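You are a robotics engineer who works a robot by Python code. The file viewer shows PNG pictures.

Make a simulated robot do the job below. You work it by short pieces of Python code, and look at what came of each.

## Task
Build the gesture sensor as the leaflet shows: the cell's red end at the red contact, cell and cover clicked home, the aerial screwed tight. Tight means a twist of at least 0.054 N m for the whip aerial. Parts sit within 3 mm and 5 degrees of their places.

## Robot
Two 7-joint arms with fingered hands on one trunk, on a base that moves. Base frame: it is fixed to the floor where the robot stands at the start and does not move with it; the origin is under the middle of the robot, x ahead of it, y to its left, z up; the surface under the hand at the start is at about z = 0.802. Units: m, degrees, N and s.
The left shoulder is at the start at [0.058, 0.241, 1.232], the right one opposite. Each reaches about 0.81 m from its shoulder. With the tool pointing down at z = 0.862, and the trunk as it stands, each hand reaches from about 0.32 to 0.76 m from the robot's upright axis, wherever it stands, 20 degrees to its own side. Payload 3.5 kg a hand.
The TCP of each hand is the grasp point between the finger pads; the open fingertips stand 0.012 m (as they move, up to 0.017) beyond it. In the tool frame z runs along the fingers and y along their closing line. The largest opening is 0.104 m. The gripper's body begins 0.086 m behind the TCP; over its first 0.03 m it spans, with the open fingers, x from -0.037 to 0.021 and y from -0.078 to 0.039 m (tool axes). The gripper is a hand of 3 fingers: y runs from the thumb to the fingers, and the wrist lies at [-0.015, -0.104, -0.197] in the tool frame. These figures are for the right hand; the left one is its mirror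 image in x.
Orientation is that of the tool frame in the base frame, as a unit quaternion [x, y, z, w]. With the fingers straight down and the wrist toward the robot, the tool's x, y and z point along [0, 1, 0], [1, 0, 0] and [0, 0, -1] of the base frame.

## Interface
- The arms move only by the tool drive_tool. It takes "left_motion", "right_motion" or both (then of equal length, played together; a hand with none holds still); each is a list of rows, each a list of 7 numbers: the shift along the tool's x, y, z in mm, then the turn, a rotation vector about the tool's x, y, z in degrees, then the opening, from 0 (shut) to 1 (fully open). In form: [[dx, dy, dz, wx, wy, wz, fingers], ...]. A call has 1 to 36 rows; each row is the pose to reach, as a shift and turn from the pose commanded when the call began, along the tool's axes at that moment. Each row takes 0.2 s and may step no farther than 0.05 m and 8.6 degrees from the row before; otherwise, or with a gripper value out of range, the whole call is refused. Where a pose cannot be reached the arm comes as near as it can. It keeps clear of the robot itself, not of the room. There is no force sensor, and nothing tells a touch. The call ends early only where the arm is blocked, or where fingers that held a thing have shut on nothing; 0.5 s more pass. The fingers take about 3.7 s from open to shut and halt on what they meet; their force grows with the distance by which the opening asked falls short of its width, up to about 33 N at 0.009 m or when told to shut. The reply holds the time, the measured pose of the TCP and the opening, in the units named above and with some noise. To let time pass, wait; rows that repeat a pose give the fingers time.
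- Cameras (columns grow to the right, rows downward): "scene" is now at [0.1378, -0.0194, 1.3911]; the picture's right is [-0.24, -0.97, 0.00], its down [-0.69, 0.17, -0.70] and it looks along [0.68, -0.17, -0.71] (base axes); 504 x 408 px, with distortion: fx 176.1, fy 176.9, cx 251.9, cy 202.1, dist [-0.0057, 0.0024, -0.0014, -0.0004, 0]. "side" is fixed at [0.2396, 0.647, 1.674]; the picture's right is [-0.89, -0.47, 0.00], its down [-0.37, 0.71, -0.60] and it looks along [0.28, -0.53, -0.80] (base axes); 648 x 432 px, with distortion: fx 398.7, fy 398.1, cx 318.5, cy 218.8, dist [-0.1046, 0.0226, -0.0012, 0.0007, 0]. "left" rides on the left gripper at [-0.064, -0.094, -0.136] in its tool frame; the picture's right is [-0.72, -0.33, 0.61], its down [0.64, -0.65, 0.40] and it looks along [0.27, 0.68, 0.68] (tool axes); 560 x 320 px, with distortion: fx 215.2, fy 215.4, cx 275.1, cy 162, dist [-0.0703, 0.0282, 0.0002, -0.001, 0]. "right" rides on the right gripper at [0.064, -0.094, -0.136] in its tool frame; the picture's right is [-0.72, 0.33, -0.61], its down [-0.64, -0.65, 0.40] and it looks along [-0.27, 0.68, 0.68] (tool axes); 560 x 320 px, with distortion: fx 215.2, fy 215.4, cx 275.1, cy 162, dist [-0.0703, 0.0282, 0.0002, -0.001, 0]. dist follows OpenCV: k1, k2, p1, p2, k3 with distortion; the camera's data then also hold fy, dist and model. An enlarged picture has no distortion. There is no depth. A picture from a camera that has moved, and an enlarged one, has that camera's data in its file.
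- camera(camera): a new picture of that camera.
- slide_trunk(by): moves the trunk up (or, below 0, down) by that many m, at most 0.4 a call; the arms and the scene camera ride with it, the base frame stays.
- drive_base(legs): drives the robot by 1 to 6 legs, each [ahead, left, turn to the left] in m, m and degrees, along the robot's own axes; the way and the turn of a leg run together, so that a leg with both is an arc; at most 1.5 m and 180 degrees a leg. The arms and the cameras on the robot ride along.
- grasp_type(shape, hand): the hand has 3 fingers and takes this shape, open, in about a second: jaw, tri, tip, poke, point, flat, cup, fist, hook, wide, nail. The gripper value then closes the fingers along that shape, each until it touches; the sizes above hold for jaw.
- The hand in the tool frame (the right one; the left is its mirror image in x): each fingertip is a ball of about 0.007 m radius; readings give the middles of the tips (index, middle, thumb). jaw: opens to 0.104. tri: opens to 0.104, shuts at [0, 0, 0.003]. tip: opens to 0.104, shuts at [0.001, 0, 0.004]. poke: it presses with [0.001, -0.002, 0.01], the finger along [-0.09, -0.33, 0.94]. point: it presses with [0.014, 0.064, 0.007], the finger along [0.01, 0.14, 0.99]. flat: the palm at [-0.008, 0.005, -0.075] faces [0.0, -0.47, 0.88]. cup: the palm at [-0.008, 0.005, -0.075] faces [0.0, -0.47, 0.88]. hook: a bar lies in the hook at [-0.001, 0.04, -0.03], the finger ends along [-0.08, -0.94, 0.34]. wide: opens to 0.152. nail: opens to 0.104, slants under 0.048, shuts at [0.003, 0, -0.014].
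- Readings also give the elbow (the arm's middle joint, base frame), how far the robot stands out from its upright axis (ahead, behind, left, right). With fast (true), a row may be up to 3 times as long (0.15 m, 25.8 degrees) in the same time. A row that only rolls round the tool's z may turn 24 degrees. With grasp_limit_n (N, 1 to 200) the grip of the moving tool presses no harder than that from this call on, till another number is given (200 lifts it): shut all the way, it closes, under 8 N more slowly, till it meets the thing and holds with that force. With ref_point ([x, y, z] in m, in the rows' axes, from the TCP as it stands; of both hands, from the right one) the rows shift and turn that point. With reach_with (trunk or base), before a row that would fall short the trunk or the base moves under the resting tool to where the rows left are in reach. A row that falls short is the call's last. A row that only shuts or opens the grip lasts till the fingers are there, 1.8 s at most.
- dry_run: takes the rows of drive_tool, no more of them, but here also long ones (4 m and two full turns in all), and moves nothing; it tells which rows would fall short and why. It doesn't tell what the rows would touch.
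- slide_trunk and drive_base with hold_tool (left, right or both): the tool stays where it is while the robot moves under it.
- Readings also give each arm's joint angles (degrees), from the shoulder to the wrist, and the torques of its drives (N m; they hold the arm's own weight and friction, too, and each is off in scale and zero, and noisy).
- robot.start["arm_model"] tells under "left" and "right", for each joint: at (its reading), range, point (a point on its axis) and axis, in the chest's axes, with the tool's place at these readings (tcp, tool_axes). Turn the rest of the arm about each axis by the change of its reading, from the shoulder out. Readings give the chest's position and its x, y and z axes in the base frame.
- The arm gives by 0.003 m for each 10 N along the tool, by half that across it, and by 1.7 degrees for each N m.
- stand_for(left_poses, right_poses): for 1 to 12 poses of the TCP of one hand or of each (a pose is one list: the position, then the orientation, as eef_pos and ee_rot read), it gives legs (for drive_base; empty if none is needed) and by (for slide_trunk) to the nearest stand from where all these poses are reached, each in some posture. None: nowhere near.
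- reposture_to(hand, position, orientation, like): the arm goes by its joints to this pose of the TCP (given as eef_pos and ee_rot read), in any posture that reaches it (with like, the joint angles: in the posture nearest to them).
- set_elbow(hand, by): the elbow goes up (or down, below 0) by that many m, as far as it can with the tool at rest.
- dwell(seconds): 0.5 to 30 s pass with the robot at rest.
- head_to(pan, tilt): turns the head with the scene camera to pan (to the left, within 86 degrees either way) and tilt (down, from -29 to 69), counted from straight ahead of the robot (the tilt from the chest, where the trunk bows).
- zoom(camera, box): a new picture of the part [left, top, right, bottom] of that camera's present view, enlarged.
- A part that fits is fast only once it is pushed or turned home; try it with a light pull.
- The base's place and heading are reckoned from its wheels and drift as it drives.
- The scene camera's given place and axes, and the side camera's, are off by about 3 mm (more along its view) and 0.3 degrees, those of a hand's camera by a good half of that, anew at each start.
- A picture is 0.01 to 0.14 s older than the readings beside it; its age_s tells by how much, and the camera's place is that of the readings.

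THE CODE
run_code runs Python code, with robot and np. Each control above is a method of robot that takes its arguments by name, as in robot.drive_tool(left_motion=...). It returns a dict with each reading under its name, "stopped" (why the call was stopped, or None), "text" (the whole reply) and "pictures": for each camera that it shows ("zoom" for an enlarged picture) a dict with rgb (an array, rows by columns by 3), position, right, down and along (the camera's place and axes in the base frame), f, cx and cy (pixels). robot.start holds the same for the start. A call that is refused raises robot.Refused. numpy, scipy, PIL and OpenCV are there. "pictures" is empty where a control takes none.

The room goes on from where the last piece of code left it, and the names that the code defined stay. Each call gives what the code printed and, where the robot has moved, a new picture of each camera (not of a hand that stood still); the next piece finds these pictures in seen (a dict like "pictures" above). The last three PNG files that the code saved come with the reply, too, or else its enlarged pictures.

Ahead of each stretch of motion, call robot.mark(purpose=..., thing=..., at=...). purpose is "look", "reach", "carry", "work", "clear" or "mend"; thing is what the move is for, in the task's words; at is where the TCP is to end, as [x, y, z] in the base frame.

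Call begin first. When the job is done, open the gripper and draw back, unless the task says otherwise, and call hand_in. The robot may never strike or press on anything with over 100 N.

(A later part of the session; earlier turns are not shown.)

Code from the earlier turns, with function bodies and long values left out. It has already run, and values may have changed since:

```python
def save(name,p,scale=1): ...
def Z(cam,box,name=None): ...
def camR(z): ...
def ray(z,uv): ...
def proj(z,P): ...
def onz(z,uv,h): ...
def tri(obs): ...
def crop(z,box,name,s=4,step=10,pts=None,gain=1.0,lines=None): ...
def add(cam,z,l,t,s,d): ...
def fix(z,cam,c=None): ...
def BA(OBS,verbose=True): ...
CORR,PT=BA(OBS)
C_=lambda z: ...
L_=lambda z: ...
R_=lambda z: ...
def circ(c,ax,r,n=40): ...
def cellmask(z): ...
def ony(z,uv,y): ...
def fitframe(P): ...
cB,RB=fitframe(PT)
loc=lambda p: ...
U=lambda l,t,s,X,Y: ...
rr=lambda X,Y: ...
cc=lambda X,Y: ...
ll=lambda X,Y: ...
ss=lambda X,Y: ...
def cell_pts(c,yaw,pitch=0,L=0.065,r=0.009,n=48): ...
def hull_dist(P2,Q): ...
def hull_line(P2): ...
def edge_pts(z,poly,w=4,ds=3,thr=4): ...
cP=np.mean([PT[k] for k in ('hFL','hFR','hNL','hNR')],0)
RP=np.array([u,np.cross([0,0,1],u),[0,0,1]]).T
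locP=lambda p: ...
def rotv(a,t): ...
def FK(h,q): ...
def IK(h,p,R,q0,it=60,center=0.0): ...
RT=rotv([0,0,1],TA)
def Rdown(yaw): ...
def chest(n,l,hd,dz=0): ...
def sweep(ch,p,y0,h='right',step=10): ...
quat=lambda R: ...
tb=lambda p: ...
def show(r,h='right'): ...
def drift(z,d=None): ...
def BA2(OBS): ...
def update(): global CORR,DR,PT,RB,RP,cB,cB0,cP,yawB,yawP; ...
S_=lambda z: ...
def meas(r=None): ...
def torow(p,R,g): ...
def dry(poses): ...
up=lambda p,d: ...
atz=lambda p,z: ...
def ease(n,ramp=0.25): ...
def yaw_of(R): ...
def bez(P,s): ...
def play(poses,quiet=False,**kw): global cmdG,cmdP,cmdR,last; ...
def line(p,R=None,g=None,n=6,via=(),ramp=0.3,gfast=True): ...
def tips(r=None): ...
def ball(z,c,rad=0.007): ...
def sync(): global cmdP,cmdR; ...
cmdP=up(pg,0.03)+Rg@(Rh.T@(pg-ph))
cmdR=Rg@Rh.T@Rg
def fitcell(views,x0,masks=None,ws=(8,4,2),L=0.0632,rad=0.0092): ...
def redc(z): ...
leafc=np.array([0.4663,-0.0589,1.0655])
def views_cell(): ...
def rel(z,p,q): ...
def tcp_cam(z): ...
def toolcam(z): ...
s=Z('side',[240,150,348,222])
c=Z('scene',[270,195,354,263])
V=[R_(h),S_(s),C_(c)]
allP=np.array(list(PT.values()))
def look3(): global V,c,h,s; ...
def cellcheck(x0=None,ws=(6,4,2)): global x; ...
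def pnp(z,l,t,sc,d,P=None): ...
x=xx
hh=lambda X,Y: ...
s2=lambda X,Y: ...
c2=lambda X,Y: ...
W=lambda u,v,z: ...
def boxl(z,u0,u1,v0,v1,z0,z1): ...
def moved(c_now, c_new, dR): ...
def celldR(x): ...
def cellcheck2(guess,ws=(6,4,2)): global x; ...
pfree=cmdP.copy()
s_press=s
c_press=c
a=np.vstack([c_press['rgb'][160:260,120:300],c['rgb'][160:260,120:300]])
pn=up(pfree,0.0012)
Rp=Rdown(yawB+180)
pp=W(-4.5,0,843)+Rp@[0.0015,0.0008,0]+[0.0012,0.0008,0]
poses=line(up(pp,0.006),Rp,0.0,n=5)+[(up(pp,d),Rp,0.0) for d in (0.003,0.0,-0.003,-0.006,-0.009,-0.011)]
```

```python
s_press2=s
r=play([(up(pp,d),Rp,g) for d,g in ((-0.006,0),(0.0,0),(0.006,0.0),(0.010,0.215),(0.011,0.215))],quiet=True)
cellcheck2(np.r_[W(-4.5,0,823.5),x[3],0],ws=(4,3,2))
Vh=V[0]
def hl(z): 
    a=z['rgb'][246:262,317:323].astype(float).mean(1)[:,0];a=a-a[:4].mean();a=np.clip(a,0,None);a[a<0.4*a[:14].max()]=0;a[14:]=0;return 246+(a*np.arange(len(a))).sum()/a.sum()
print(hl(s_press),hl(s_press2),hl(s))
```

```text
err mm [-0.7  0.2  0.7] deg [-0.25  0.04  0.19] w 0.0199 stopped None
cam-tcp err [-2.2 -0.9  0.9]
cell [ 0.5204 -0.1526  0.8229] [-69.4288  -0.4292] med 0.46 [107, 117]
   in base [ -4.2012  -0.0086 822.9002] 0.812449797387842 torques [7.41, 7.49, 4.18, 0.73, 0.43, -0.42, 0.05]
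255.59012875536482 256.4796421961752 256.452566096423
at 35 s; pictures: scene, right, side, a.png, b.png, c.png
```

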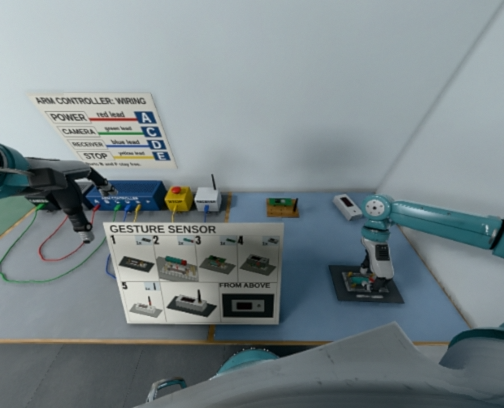

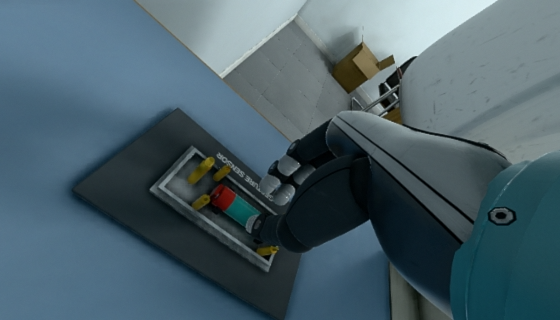

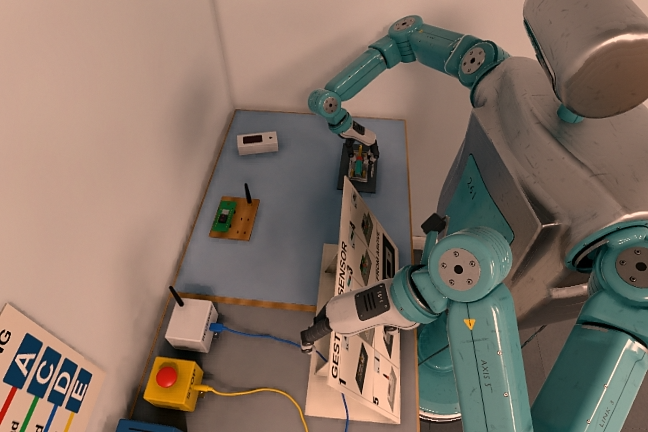

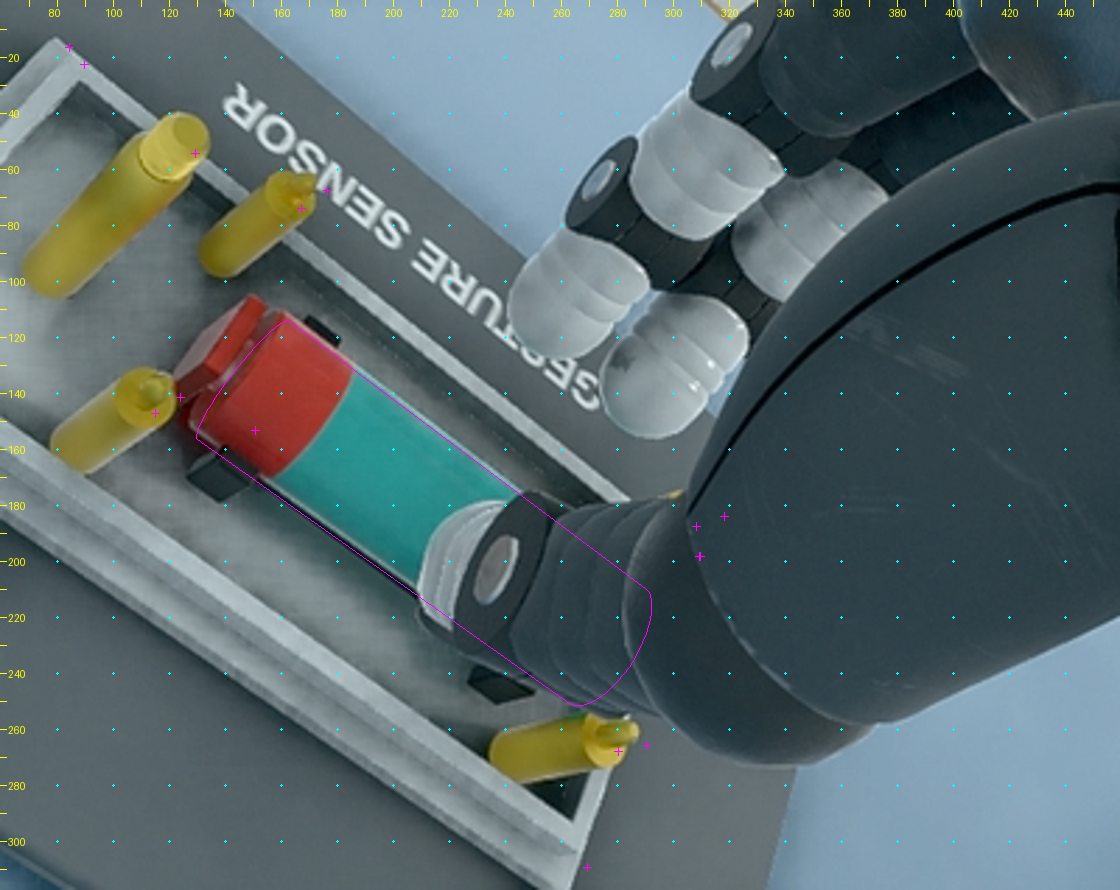

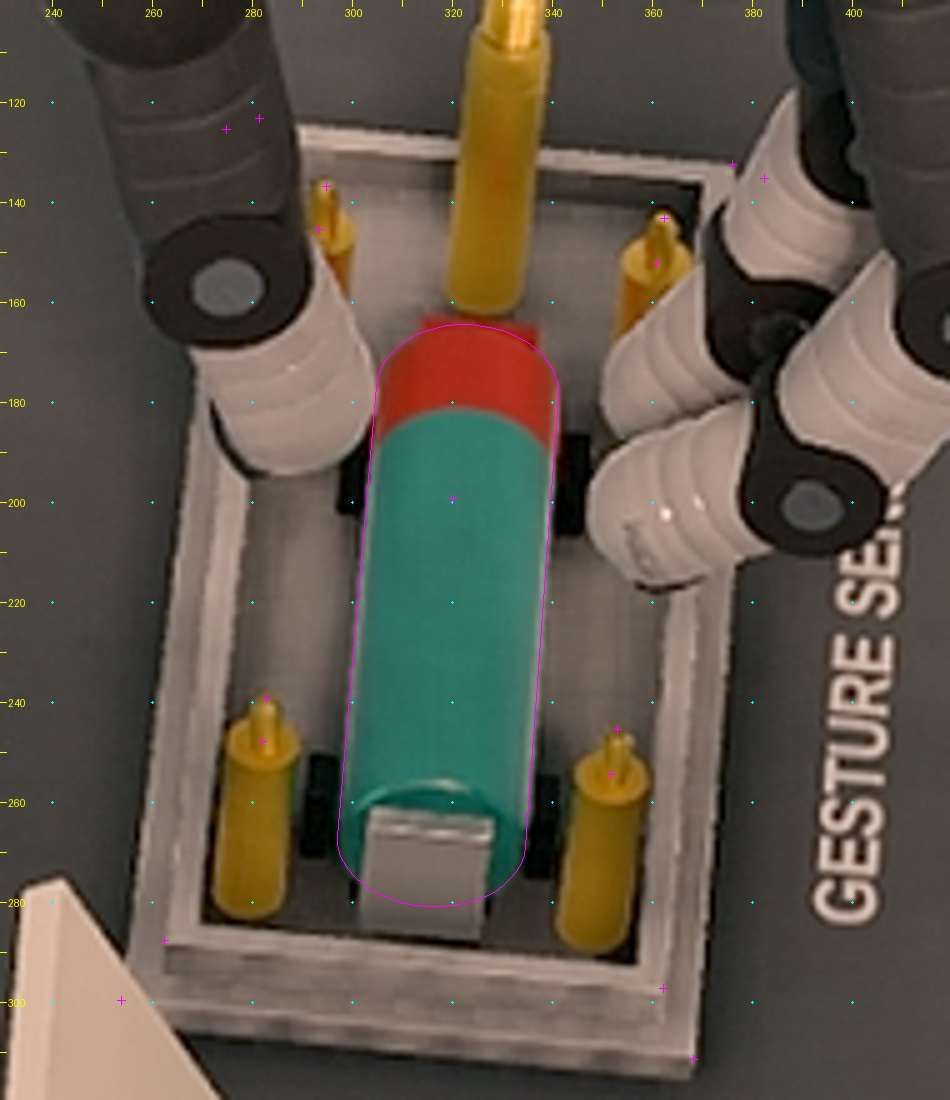

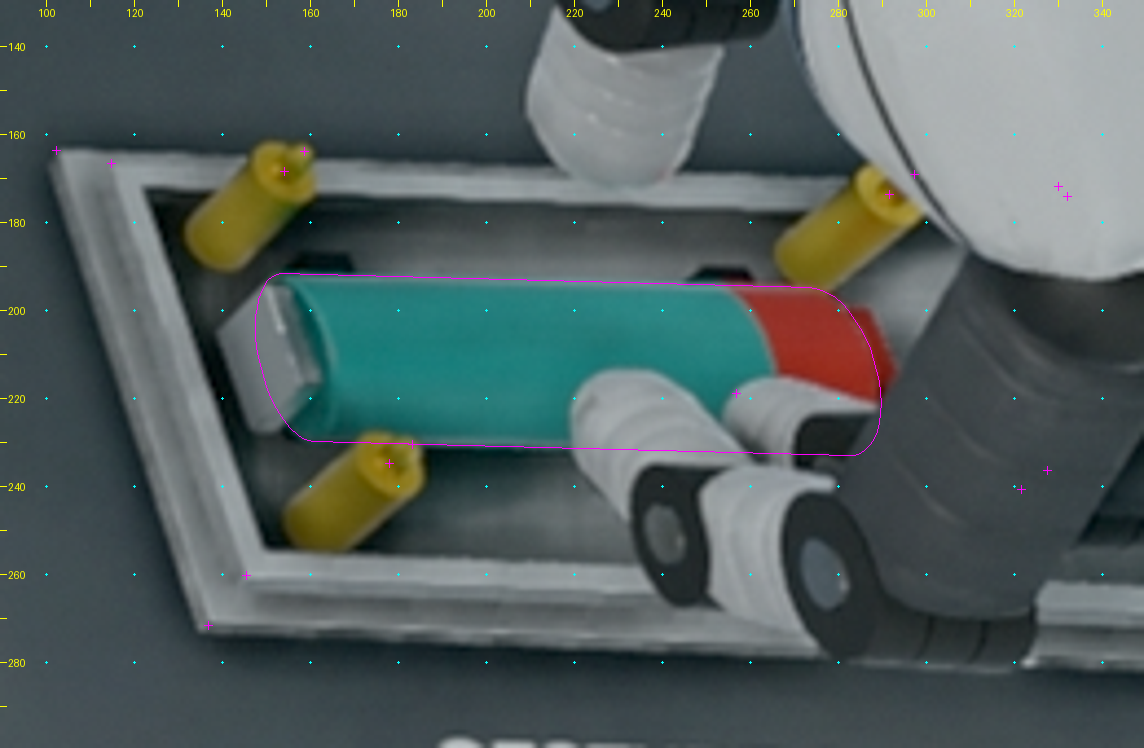

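```python
pt=atz(pfree,0.8292)+[0.0002,0,0];Rt=Rdown(yawB+180.8)
poses=line(pt,Rt,0.215,n=5)+[(pt,Rt,0.0),(pt,Rt,0.0)]
r=play(poses,quiet=True,grasp_limit_n=20);print(r['right_joint torques'])
look3();print(hl(s))
r=play(line(up(pt,0.0038),n=2),quiet=True)
cellcheck2(x,ws=(4,3,2));print(hl(s))
```

```text
err mm [ 0.  -1.3  0.8] deg [-0.28  0.2  -0.2 ] w 0.0117 stopped None
[7.37, 7.76, 4.11, 1.25, 0.49, -0.37, 0.02]
cam-tcp err [-2.5  0.5  0.9]
256.4571750563486
  err mm [-0.1 -1.1 -2.2] deg [-0.28  0.2  -0.2 ] w 0.0114 stopped None
cam-tcp err [-1.8  0.4 -1.2]
cell [ 0.5203 -0.1526  0.8235] [-69.5642   0.3813] med 0.5 [105, 100]
   in base [ -4.2145  -0.0618 823.5188] 0.6770142597715818 torques [8.71, 8.67, 5.06, 1.61, 0.76, -0.99, 0.15]
256.4882720875684
at 38 s; pictures: scene, right, side, a.png, b.png, c.png
```

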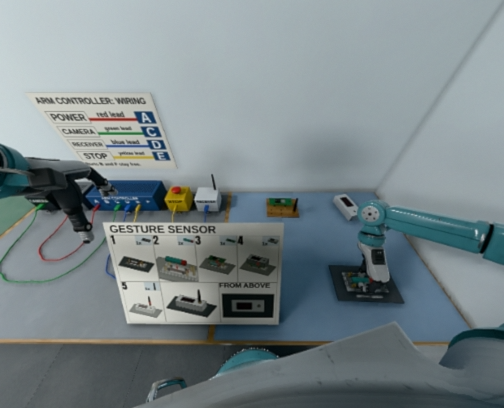

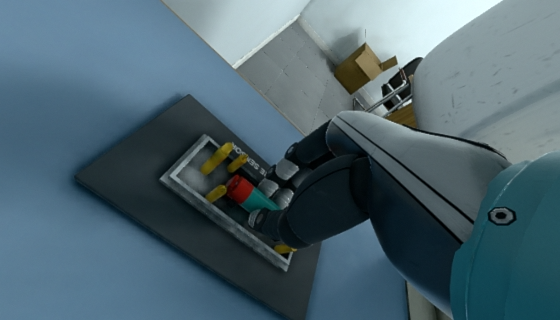

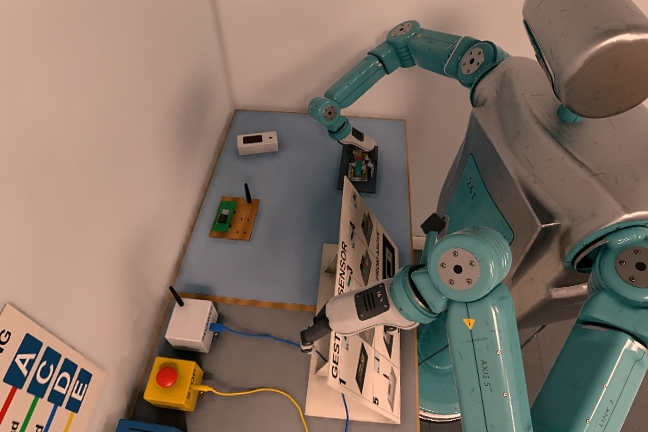

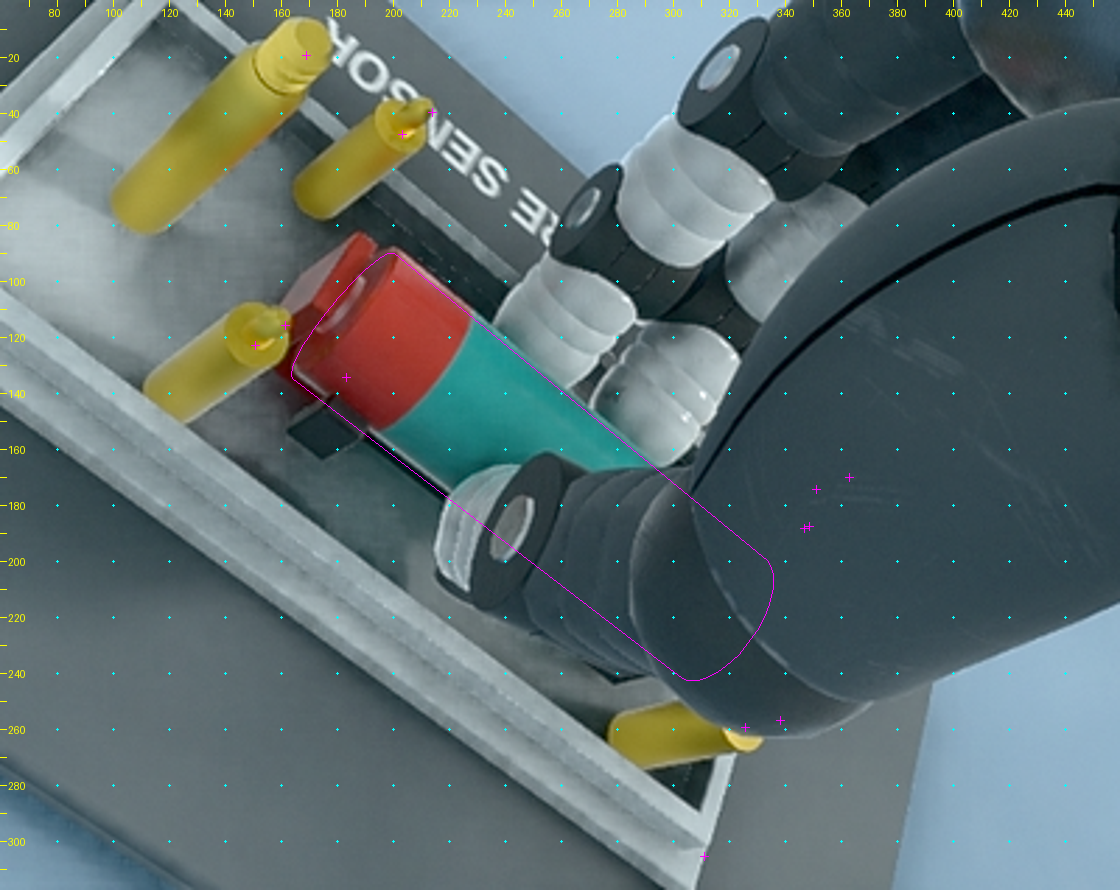

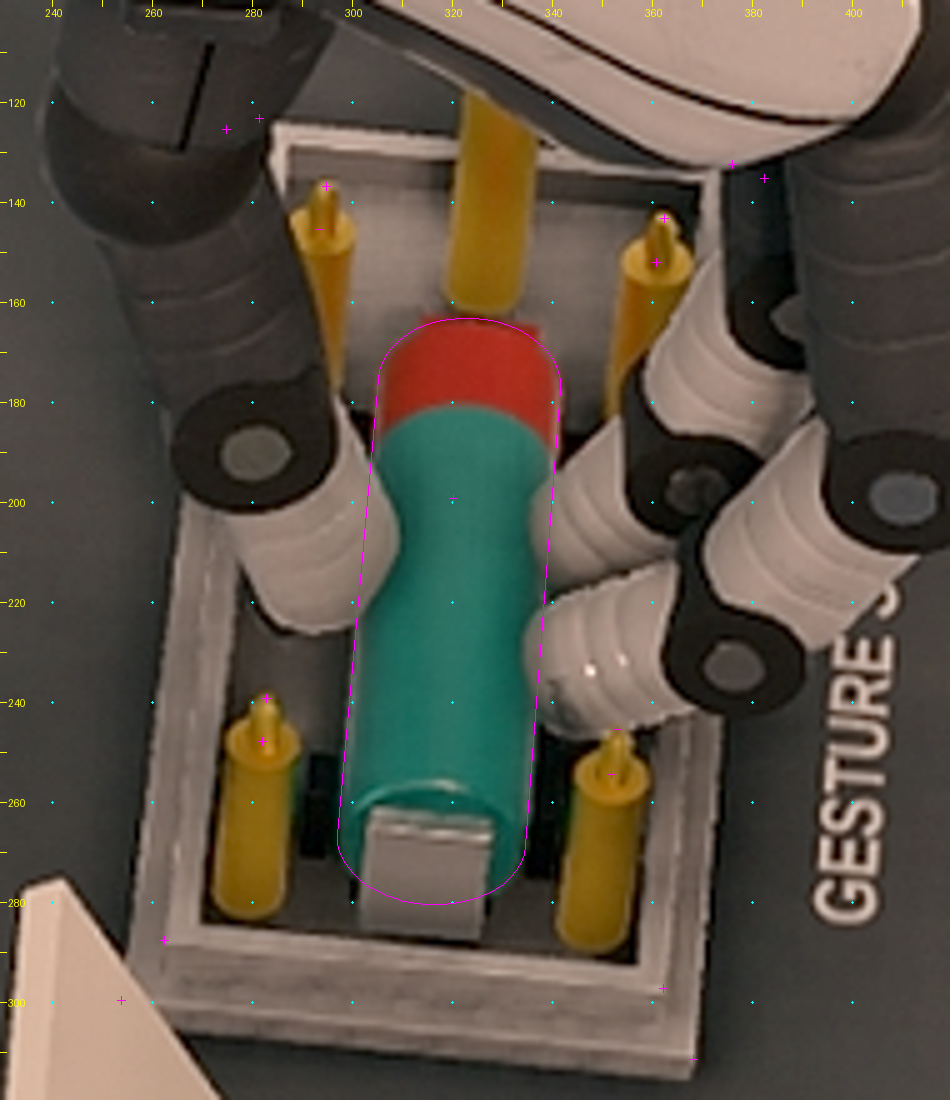

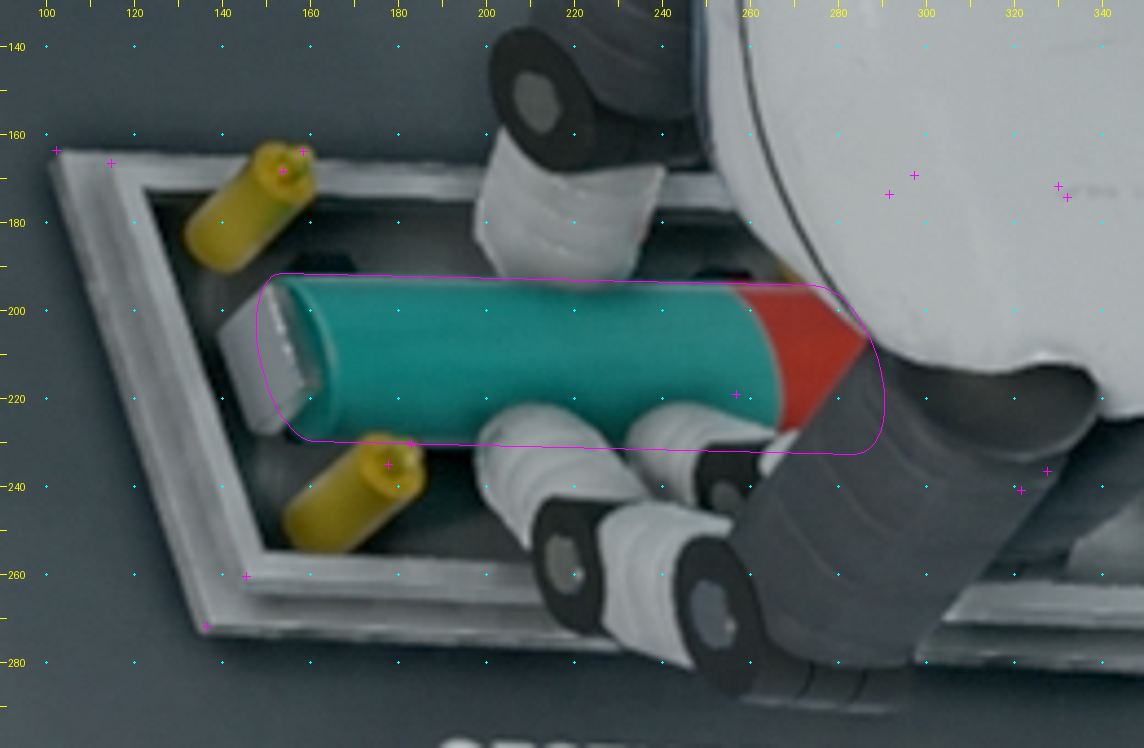

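```python
robot.mark(purpose='clear',thing='cell',at=up(pt,0.04).tolist())
poses=[(up(pt,-0.002),Rt,0.0),(up(pt,-0.002),Rt,0.2)]+[(up(pt,d),Rt,g) for d,g in ((0.002,0.2),(0.009,0.24),(0.02,0.3),(0.033,0.36),(0.042,0.4))]
r=play(poses,quiet=True)
cellcheck2(x,ws=(4,3,2));print(hl(s))
def handspheres(p,R,g):
    w=g*0.052
    S=[([0.006,w+0.008,0.004],0.009),([-0.011,w+0.008,0.004],0.009),([0,-w-0.008,0.003],0.009),([-0.013,w*0.8+0.024,-0.012],0.01),([0.008,w*0.8+0.02,-0.012],0.01),([-0.015,w*0.5+0.04,-0.03],0.011),([0.01,w*0.5+0.035,-0.03],0.011),([-0.005,0.03,-0.07],0.026),([0,-w*0.8-0.02,-0.018],0.011),([-0.003,-w*0.4-0.04,-0.05],0.018),([-0.008,-0.02,-0.1],0.035),([-0.012,-0.06,-0.14],0.04),([-0.015,-0.104,-0.197],0.05),([0.064,-0.1,-0.142],0.028)]
    return [(p+R@np.array(c),rad) for c,rad in S]
def seg_d(p,a,b):
    t=np.clip((p-a)@(b-a)/((b-a)@(b-a)),0,1);return np.linalg.norm(p-a-t*(b-a))
def clear(poses,aer=True):
    A=PT['atip'];out=dict(aer=9,leaf=9,back=9,right=9)
    for p,R,g in poses:
        for cc_,rad in handspheres(p,R,g):
            t=tb(cc_)
            out['aer']=min(out['aer'],seg_d(cc_,A,atz(A,0.808))-rad-0.007)
            out['leaf']=min(out['leaf'],seg_d(t,leafc,np.array([0.315,-0.061,0.805]))-rad,seg_d(t,leafc,np.array([0.4617,0.3611,1.0655]))-rad)
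            out['back']=min(out['back'],0.875-t[0]-rad);out['right']=min(out['right'],t[1]+0.605-rad)
    print({k:round(v,3) for k,v in out.items()})
WP=lambda u,v,z:cP*[1,1,0]+RP@np.array([u,v,z])/1000
Rb=Rdown(yawP);pb=WP(3.3,0,820.5)
y0=yaw_of(cmdR)%360;n=27;ss_=ease(n,0.18);sy=np.r_[ease(24,0.1),1,1,1];print(np.diff(sy).max()*(yawP-y0))
p1=up(pb,0.025)
ctrl=[cmdP,atz(cmdP+RT@[0.04,0,0],0.94),atz(p1+RT@[-0.16,-0.02,0],0.97),atz(p1+RT@[0,0.01,0],0.98),atz(p1,0.92),p1]
poses=[(bez(ctrl,s_),Rdown(y0+(yawP-y0)*t),0.53) for s_,t in zip(ss_,sy)]
clear(poses+[(pb,Rb,0.53)]);dry(poses+[(pb,Rb,0.53)]);
```

```text
err mm [ 0.7 -1.5 -0. ] deg [-0.16 -0.03  0.12] w 0.0405 stopped None
cam-tcp err [-0.8 -0.2 -0.8]
cell [ 0.5204 -0.1526  0.8232] [-69.4195   0.372 ] med 0.44 [115, 132]
   in base [ -4.1797  -0.06   823.2021] 0.821700738362523 torques [7.62, 7.23, 4.43, 1.07, 0.44, -0.46, 0.07]
256.4974137931035
-8.066561181253922
{'aer': np.float64(0.029), 'leaf': np.float64(0.149), 'back': np.float64(0.027), 'right': np.float64(0.157)}
every row is in reach
right fingertips at the last pose, as now bent (base frame): [[0.792, 0.201, 0.817], [0.798, 0.185, 0.817], [0.741, 0.176, 0.818]]
at 41 s; pictures: scene, right, side, a.png, b.png, c.png
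```

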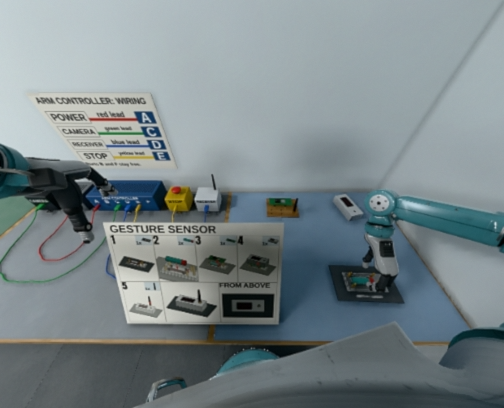

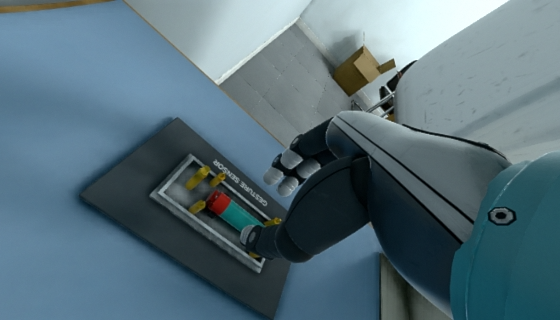

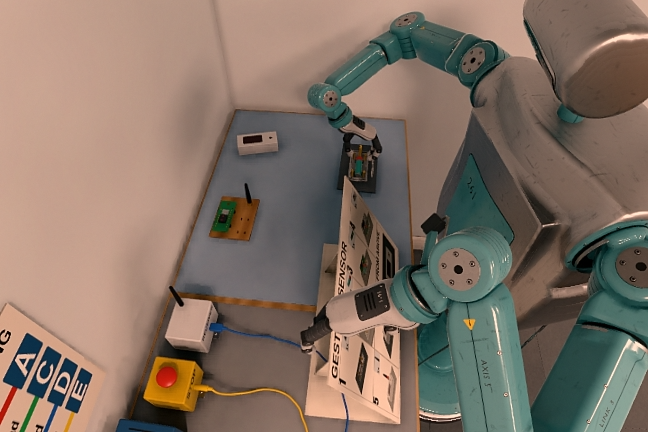

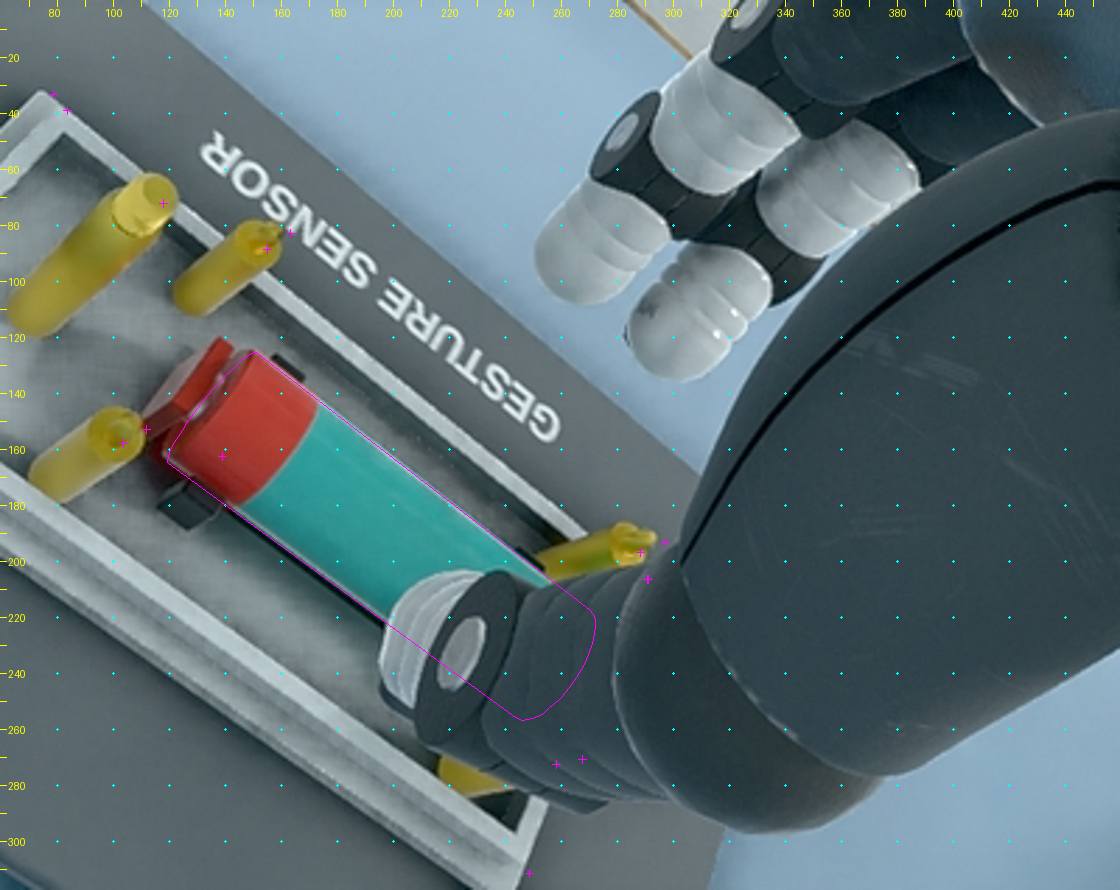

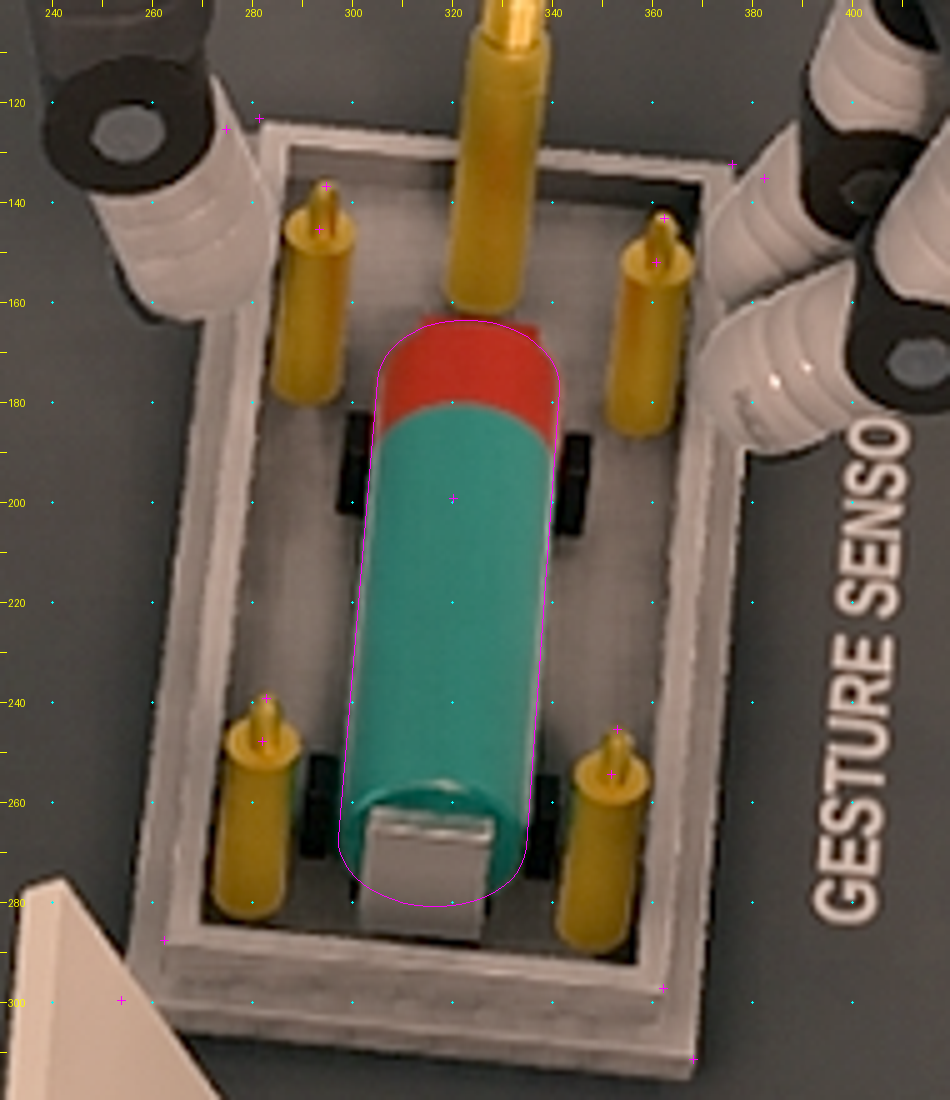

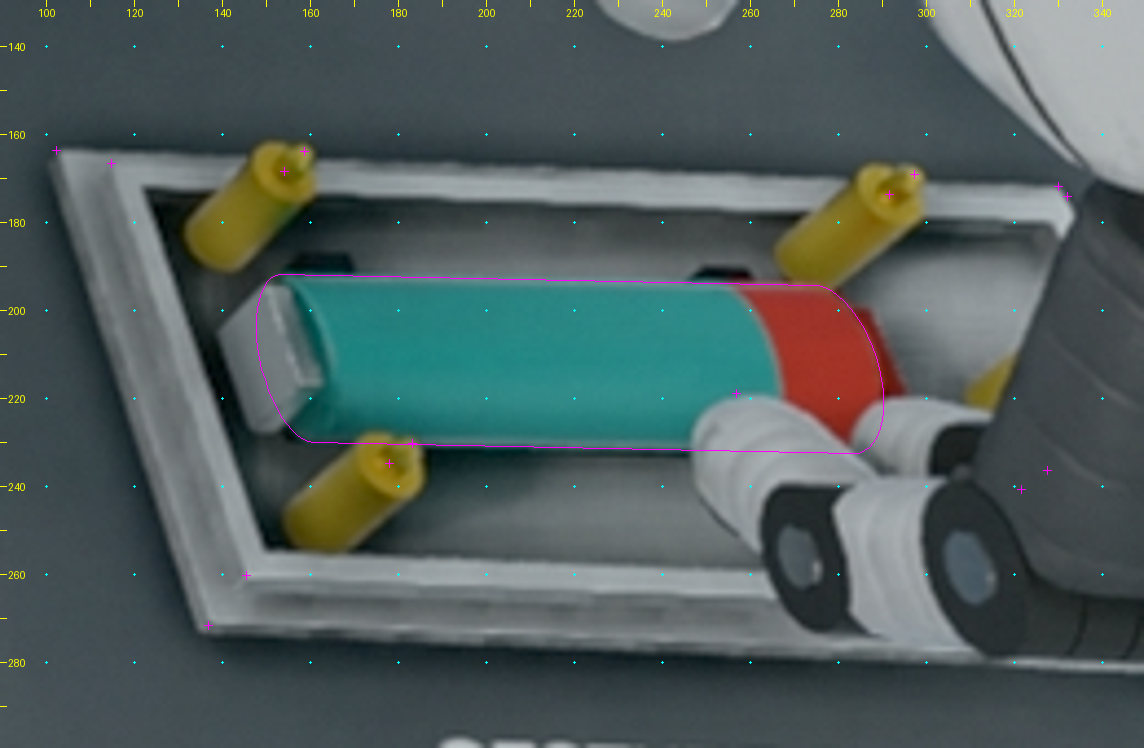

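```python
pp2=pp+RB[:,0]*0.003
robot.mark(purpose='work',thing='cell',at=pp2.tolist())
poses=line(up(pp2,0.005),Rp,0.0,n=8)+[(up(pp2,d),Rp,0.0) for d in (0.001,-0.003,-0.007,-0.011,-0.014,-0.0145)]
r=play(poses,quiet=True,grasp_limit_n=200);print(r['right_joint torques'])
look3();print(hl(s))
robot.mark(purpose='reach',thing='board',at=pb.tolist())
y0=yaw_of(cmdR)%360;n=26;ss_=ease(n,0.15);sy=np.r_[0,ease(23,0.08),1,1];print(np.diff(sy).max()*(yawP-y0))
p0=up(pp2,0.018)
ctrl=[p0,atz(p0+RT@[0.03,0,0],0.95),atz(p1+RT@[-0.16,-0.02,0],0.97),atz(p1+RT@[0,0.01,0],0.98),atz(p1,0.92),p1]
poses=[(up(pp2,d),Rp,0.0) for d in (-0.007,0.005,0.018)]+[(bez(ctrl,s_),Rdown(y0+(yawP-y0)*t),0.53*min(1,(i+1)/14)) for i,(s_,t) in enumerate(zip(ss_,sy))]
clear(poses);d=dry(poses)
if 'every row is in reach' in d['text']:
    r=play(poses)
    cellcheck2(x,ws=(4,3,2));print(hl(s))
    h=Z('right',[170,120,390,280]);s=Z('side',[180,175,288,247])
    for z,n,b,sc in ((R_(h),'a.png',(100,0,440,318),3.3),(S_(s),'c.png',(130,100,400,380),4)):
        crop(z,b,n,sc,pts=proj(z,allP),lines=[ball(z,t) for t in tips()],gain=1.4)
```

```text
err mm [-2.1  0.4 11.9] deg [0.   0.   0.35] w 0.0001 stopped None
[1.18, 3.51, -0.08, -1.47, -1.75, 2.65, -0.29]
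cam-tcp err [-3.4 -0.4 12.5]
256.5
-8.238060689052507
{'aer': np.float64(0.03), 'leaf': np.float64(0.145), 'back': np.float64(0.026), 'right': np.float64(0.166)}
every row is in reach
right fingertips at the last pose, as now bent (base frame): [[0.767, 0.193, 0.842], [0.773, 0.177, 0.845], [0.762, 0.182, 0.843]]
stopped None t 49.9
  right_eef_pos [0.7681, 0.1856, 0.8462]
  right_ee_rot [0.568, 0.823, 0.0, 0.0]
  right_width 0.0534
  right_fingertips [[0.0059, 0.0346, 0.0034], [-0.0108, 0.0345, 0.0036], [0.0008, -0.0348, 0.0031]]
  right_joint angles [59.9, 27.4, -57.4, 61.5, 28.7, -59.2, 49.1]
  right_joint torques [15.71, 1.53, 3.94, 2.14, -0.22, 0.5, -0.01]
  chest position [0.1069, 0.0462, 1.2328]
  robot x, y, heading [0.0765, 0.0188, 35.1]
  elbow(table) [ 0.45  -0.279  1.079]
  err mm [-0.5 -0.5  0.7] deg [0.   0.   0.15] w 0.0534 stopped None
  * right joints allow a turn about the tool's z of [50.0, -60.0]
cam-tcp err [-1.  -0.9  0.6]
cell [ 0.5204 -0.1526  0.8227] [-69.4072  -0.6472] med 0.4 [114, 154]
   in base [ -4.145   -0.0013 822.735 ] 0.8339944151955336 torques [15.71, 1.53, 3.94, 2.14, -0.22, 0.5, -0.01]
256.4430255402751
at 50 s; pictures: scene, right, side, b.png, a.png, c.png
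```

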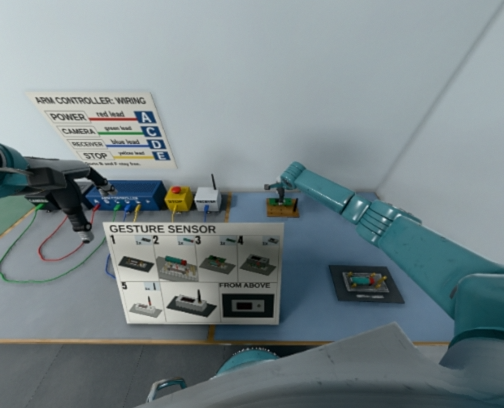

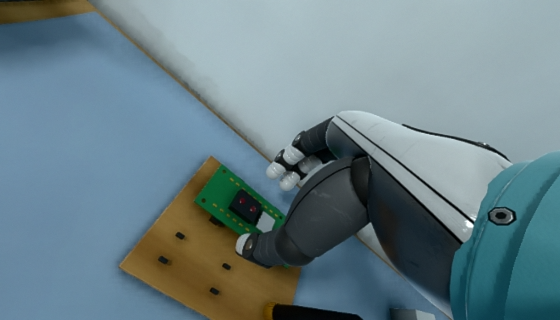

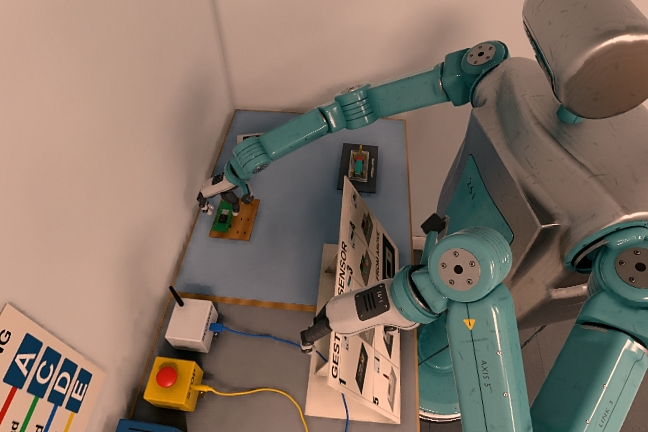

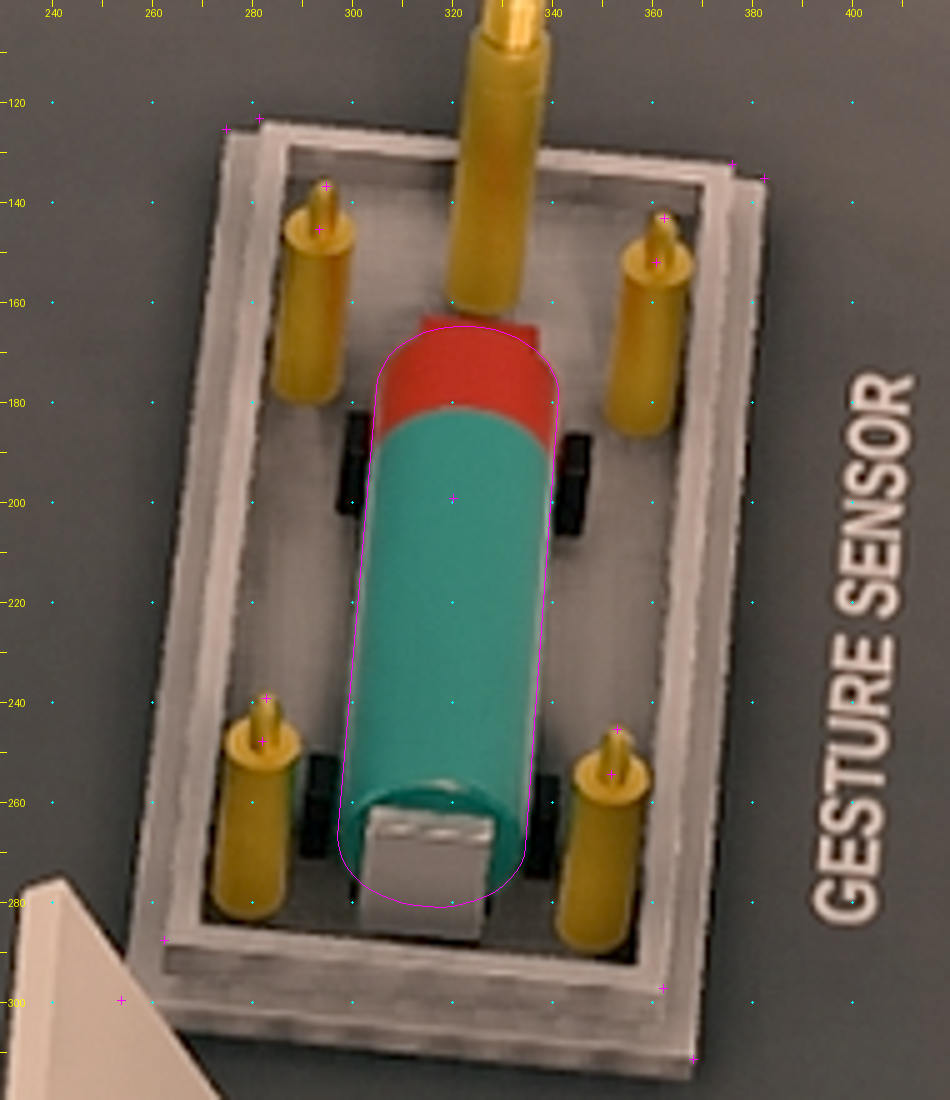

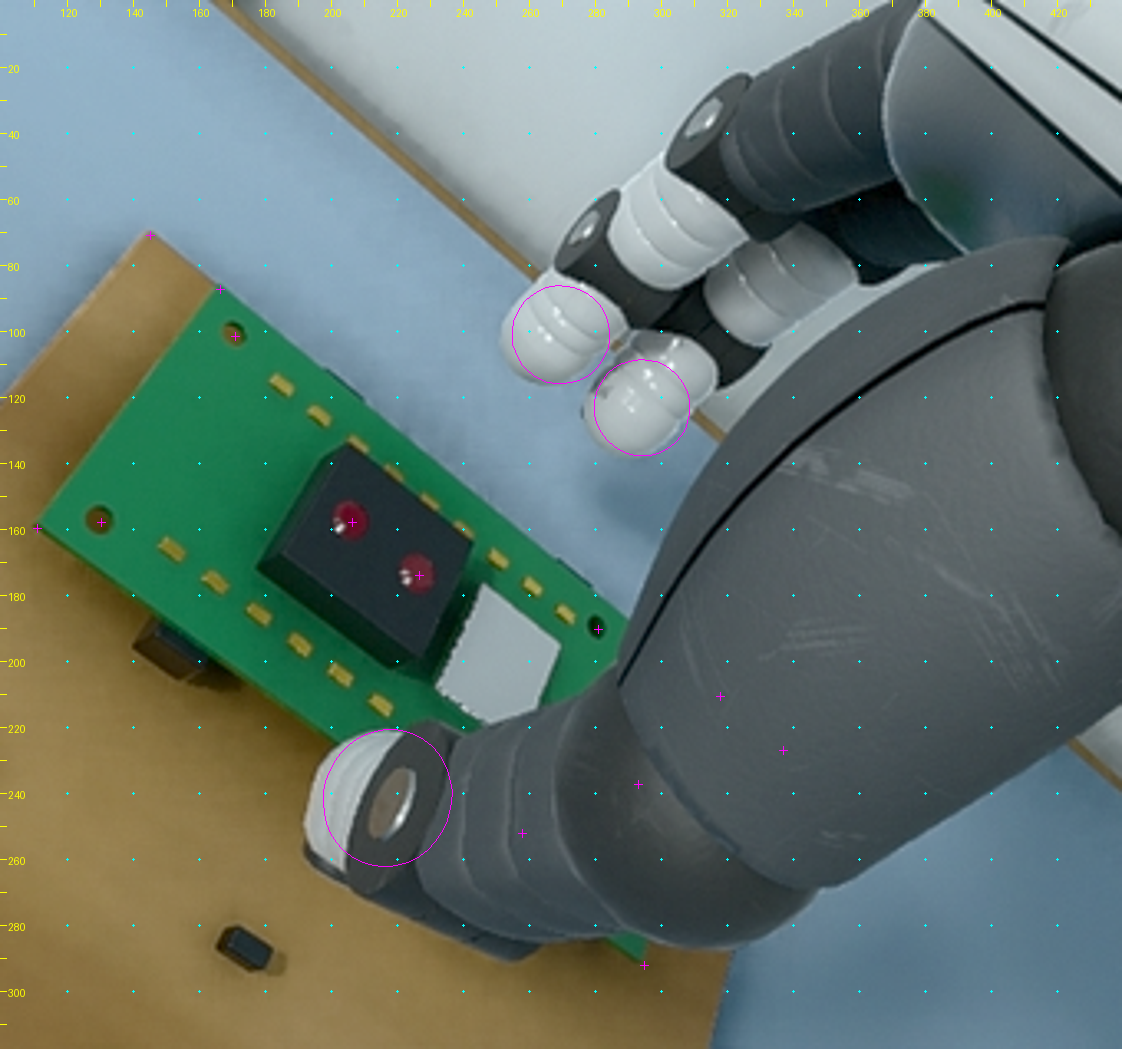

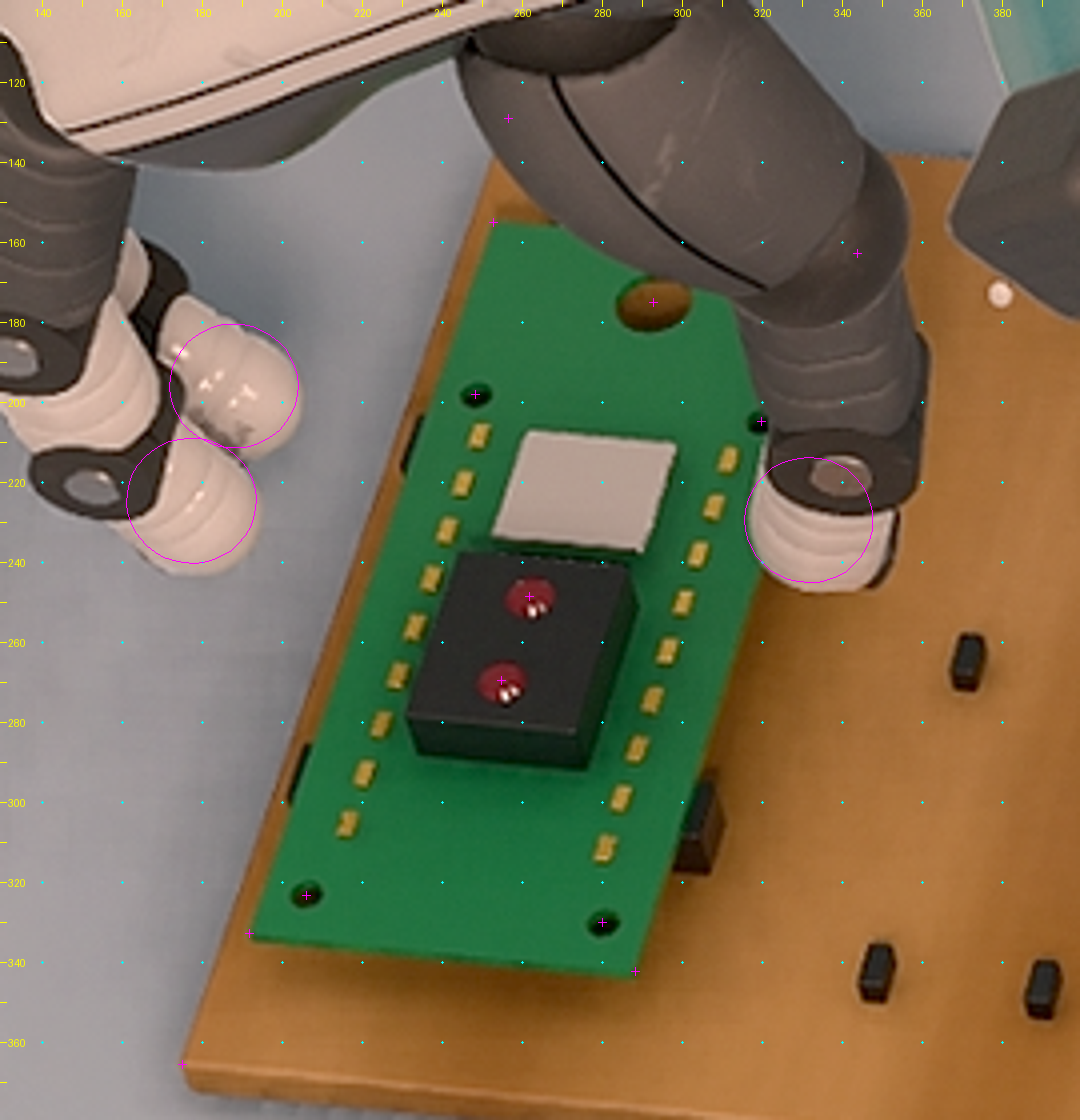

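```python
print({k:PT[k][2].round(4) for k in ('tFL','tFR','tNL','tNR','hFL','hNL','hFR','hNR','dFL','dNL','dNR')})
pb=WP(3.3,0,817.6)+[0.0006,0.0005,0]
r=play(line(pb,Rb,0.5,n=5),quiet=True);print(r['right_joint torques'],r['right_fingertips'])
h=Z('right',[170,120,390,280]);s=Z('side',[180,175,288,247]);print((tcp_cam(h)[0]-cmdP)*1000)
for z,n,b,sc in ((R_(h),'a.png',(100,0,440,318),3.3),(S_(s),'c.png',(130,100,400,380),4)):
    crop(z,b,n,sc,pts=proj(z,allP),lines=[ball(z,t) for t in tips()],gain=1.4)
l=Z('left',[455,0,560,60]);crop(l,(40,0,400,240),'b.png',3,gain=1.4)
```

```text
{'tFL': np.float64(0.806), 'tFR': np.float64(0.8062), 'tNL': np.float64(0.8064), 'tNR': np.float64(0.807), 'hFL': np.float64(0.8162), 'hNL': np.float64(0.8166), 'hFR': np.float64(0.8164), 'hNR': np.float64(0.8164), 'dFL': np.float64(0.8009), 'dNL': np.float64(0.8018), 'dNR': np.float64(0.802)}
  err mm [-0.7  0.2  1.6] deg [0.   0.   0.31] w 0.0523 stopped None
[15.22, 1.09, 3.3, 1.93, 0.01, 0.36, 0.0] [[0.0065, 0.0333, 0.0041], [-0.0108, 0.033, 0.0043], [-0.0003, -0.0342, 0.0029]]
[-0.5652 -1.359   2.635 ]
at 51 s; pictures: scene, right, side, a.png, c.png, b.png
```

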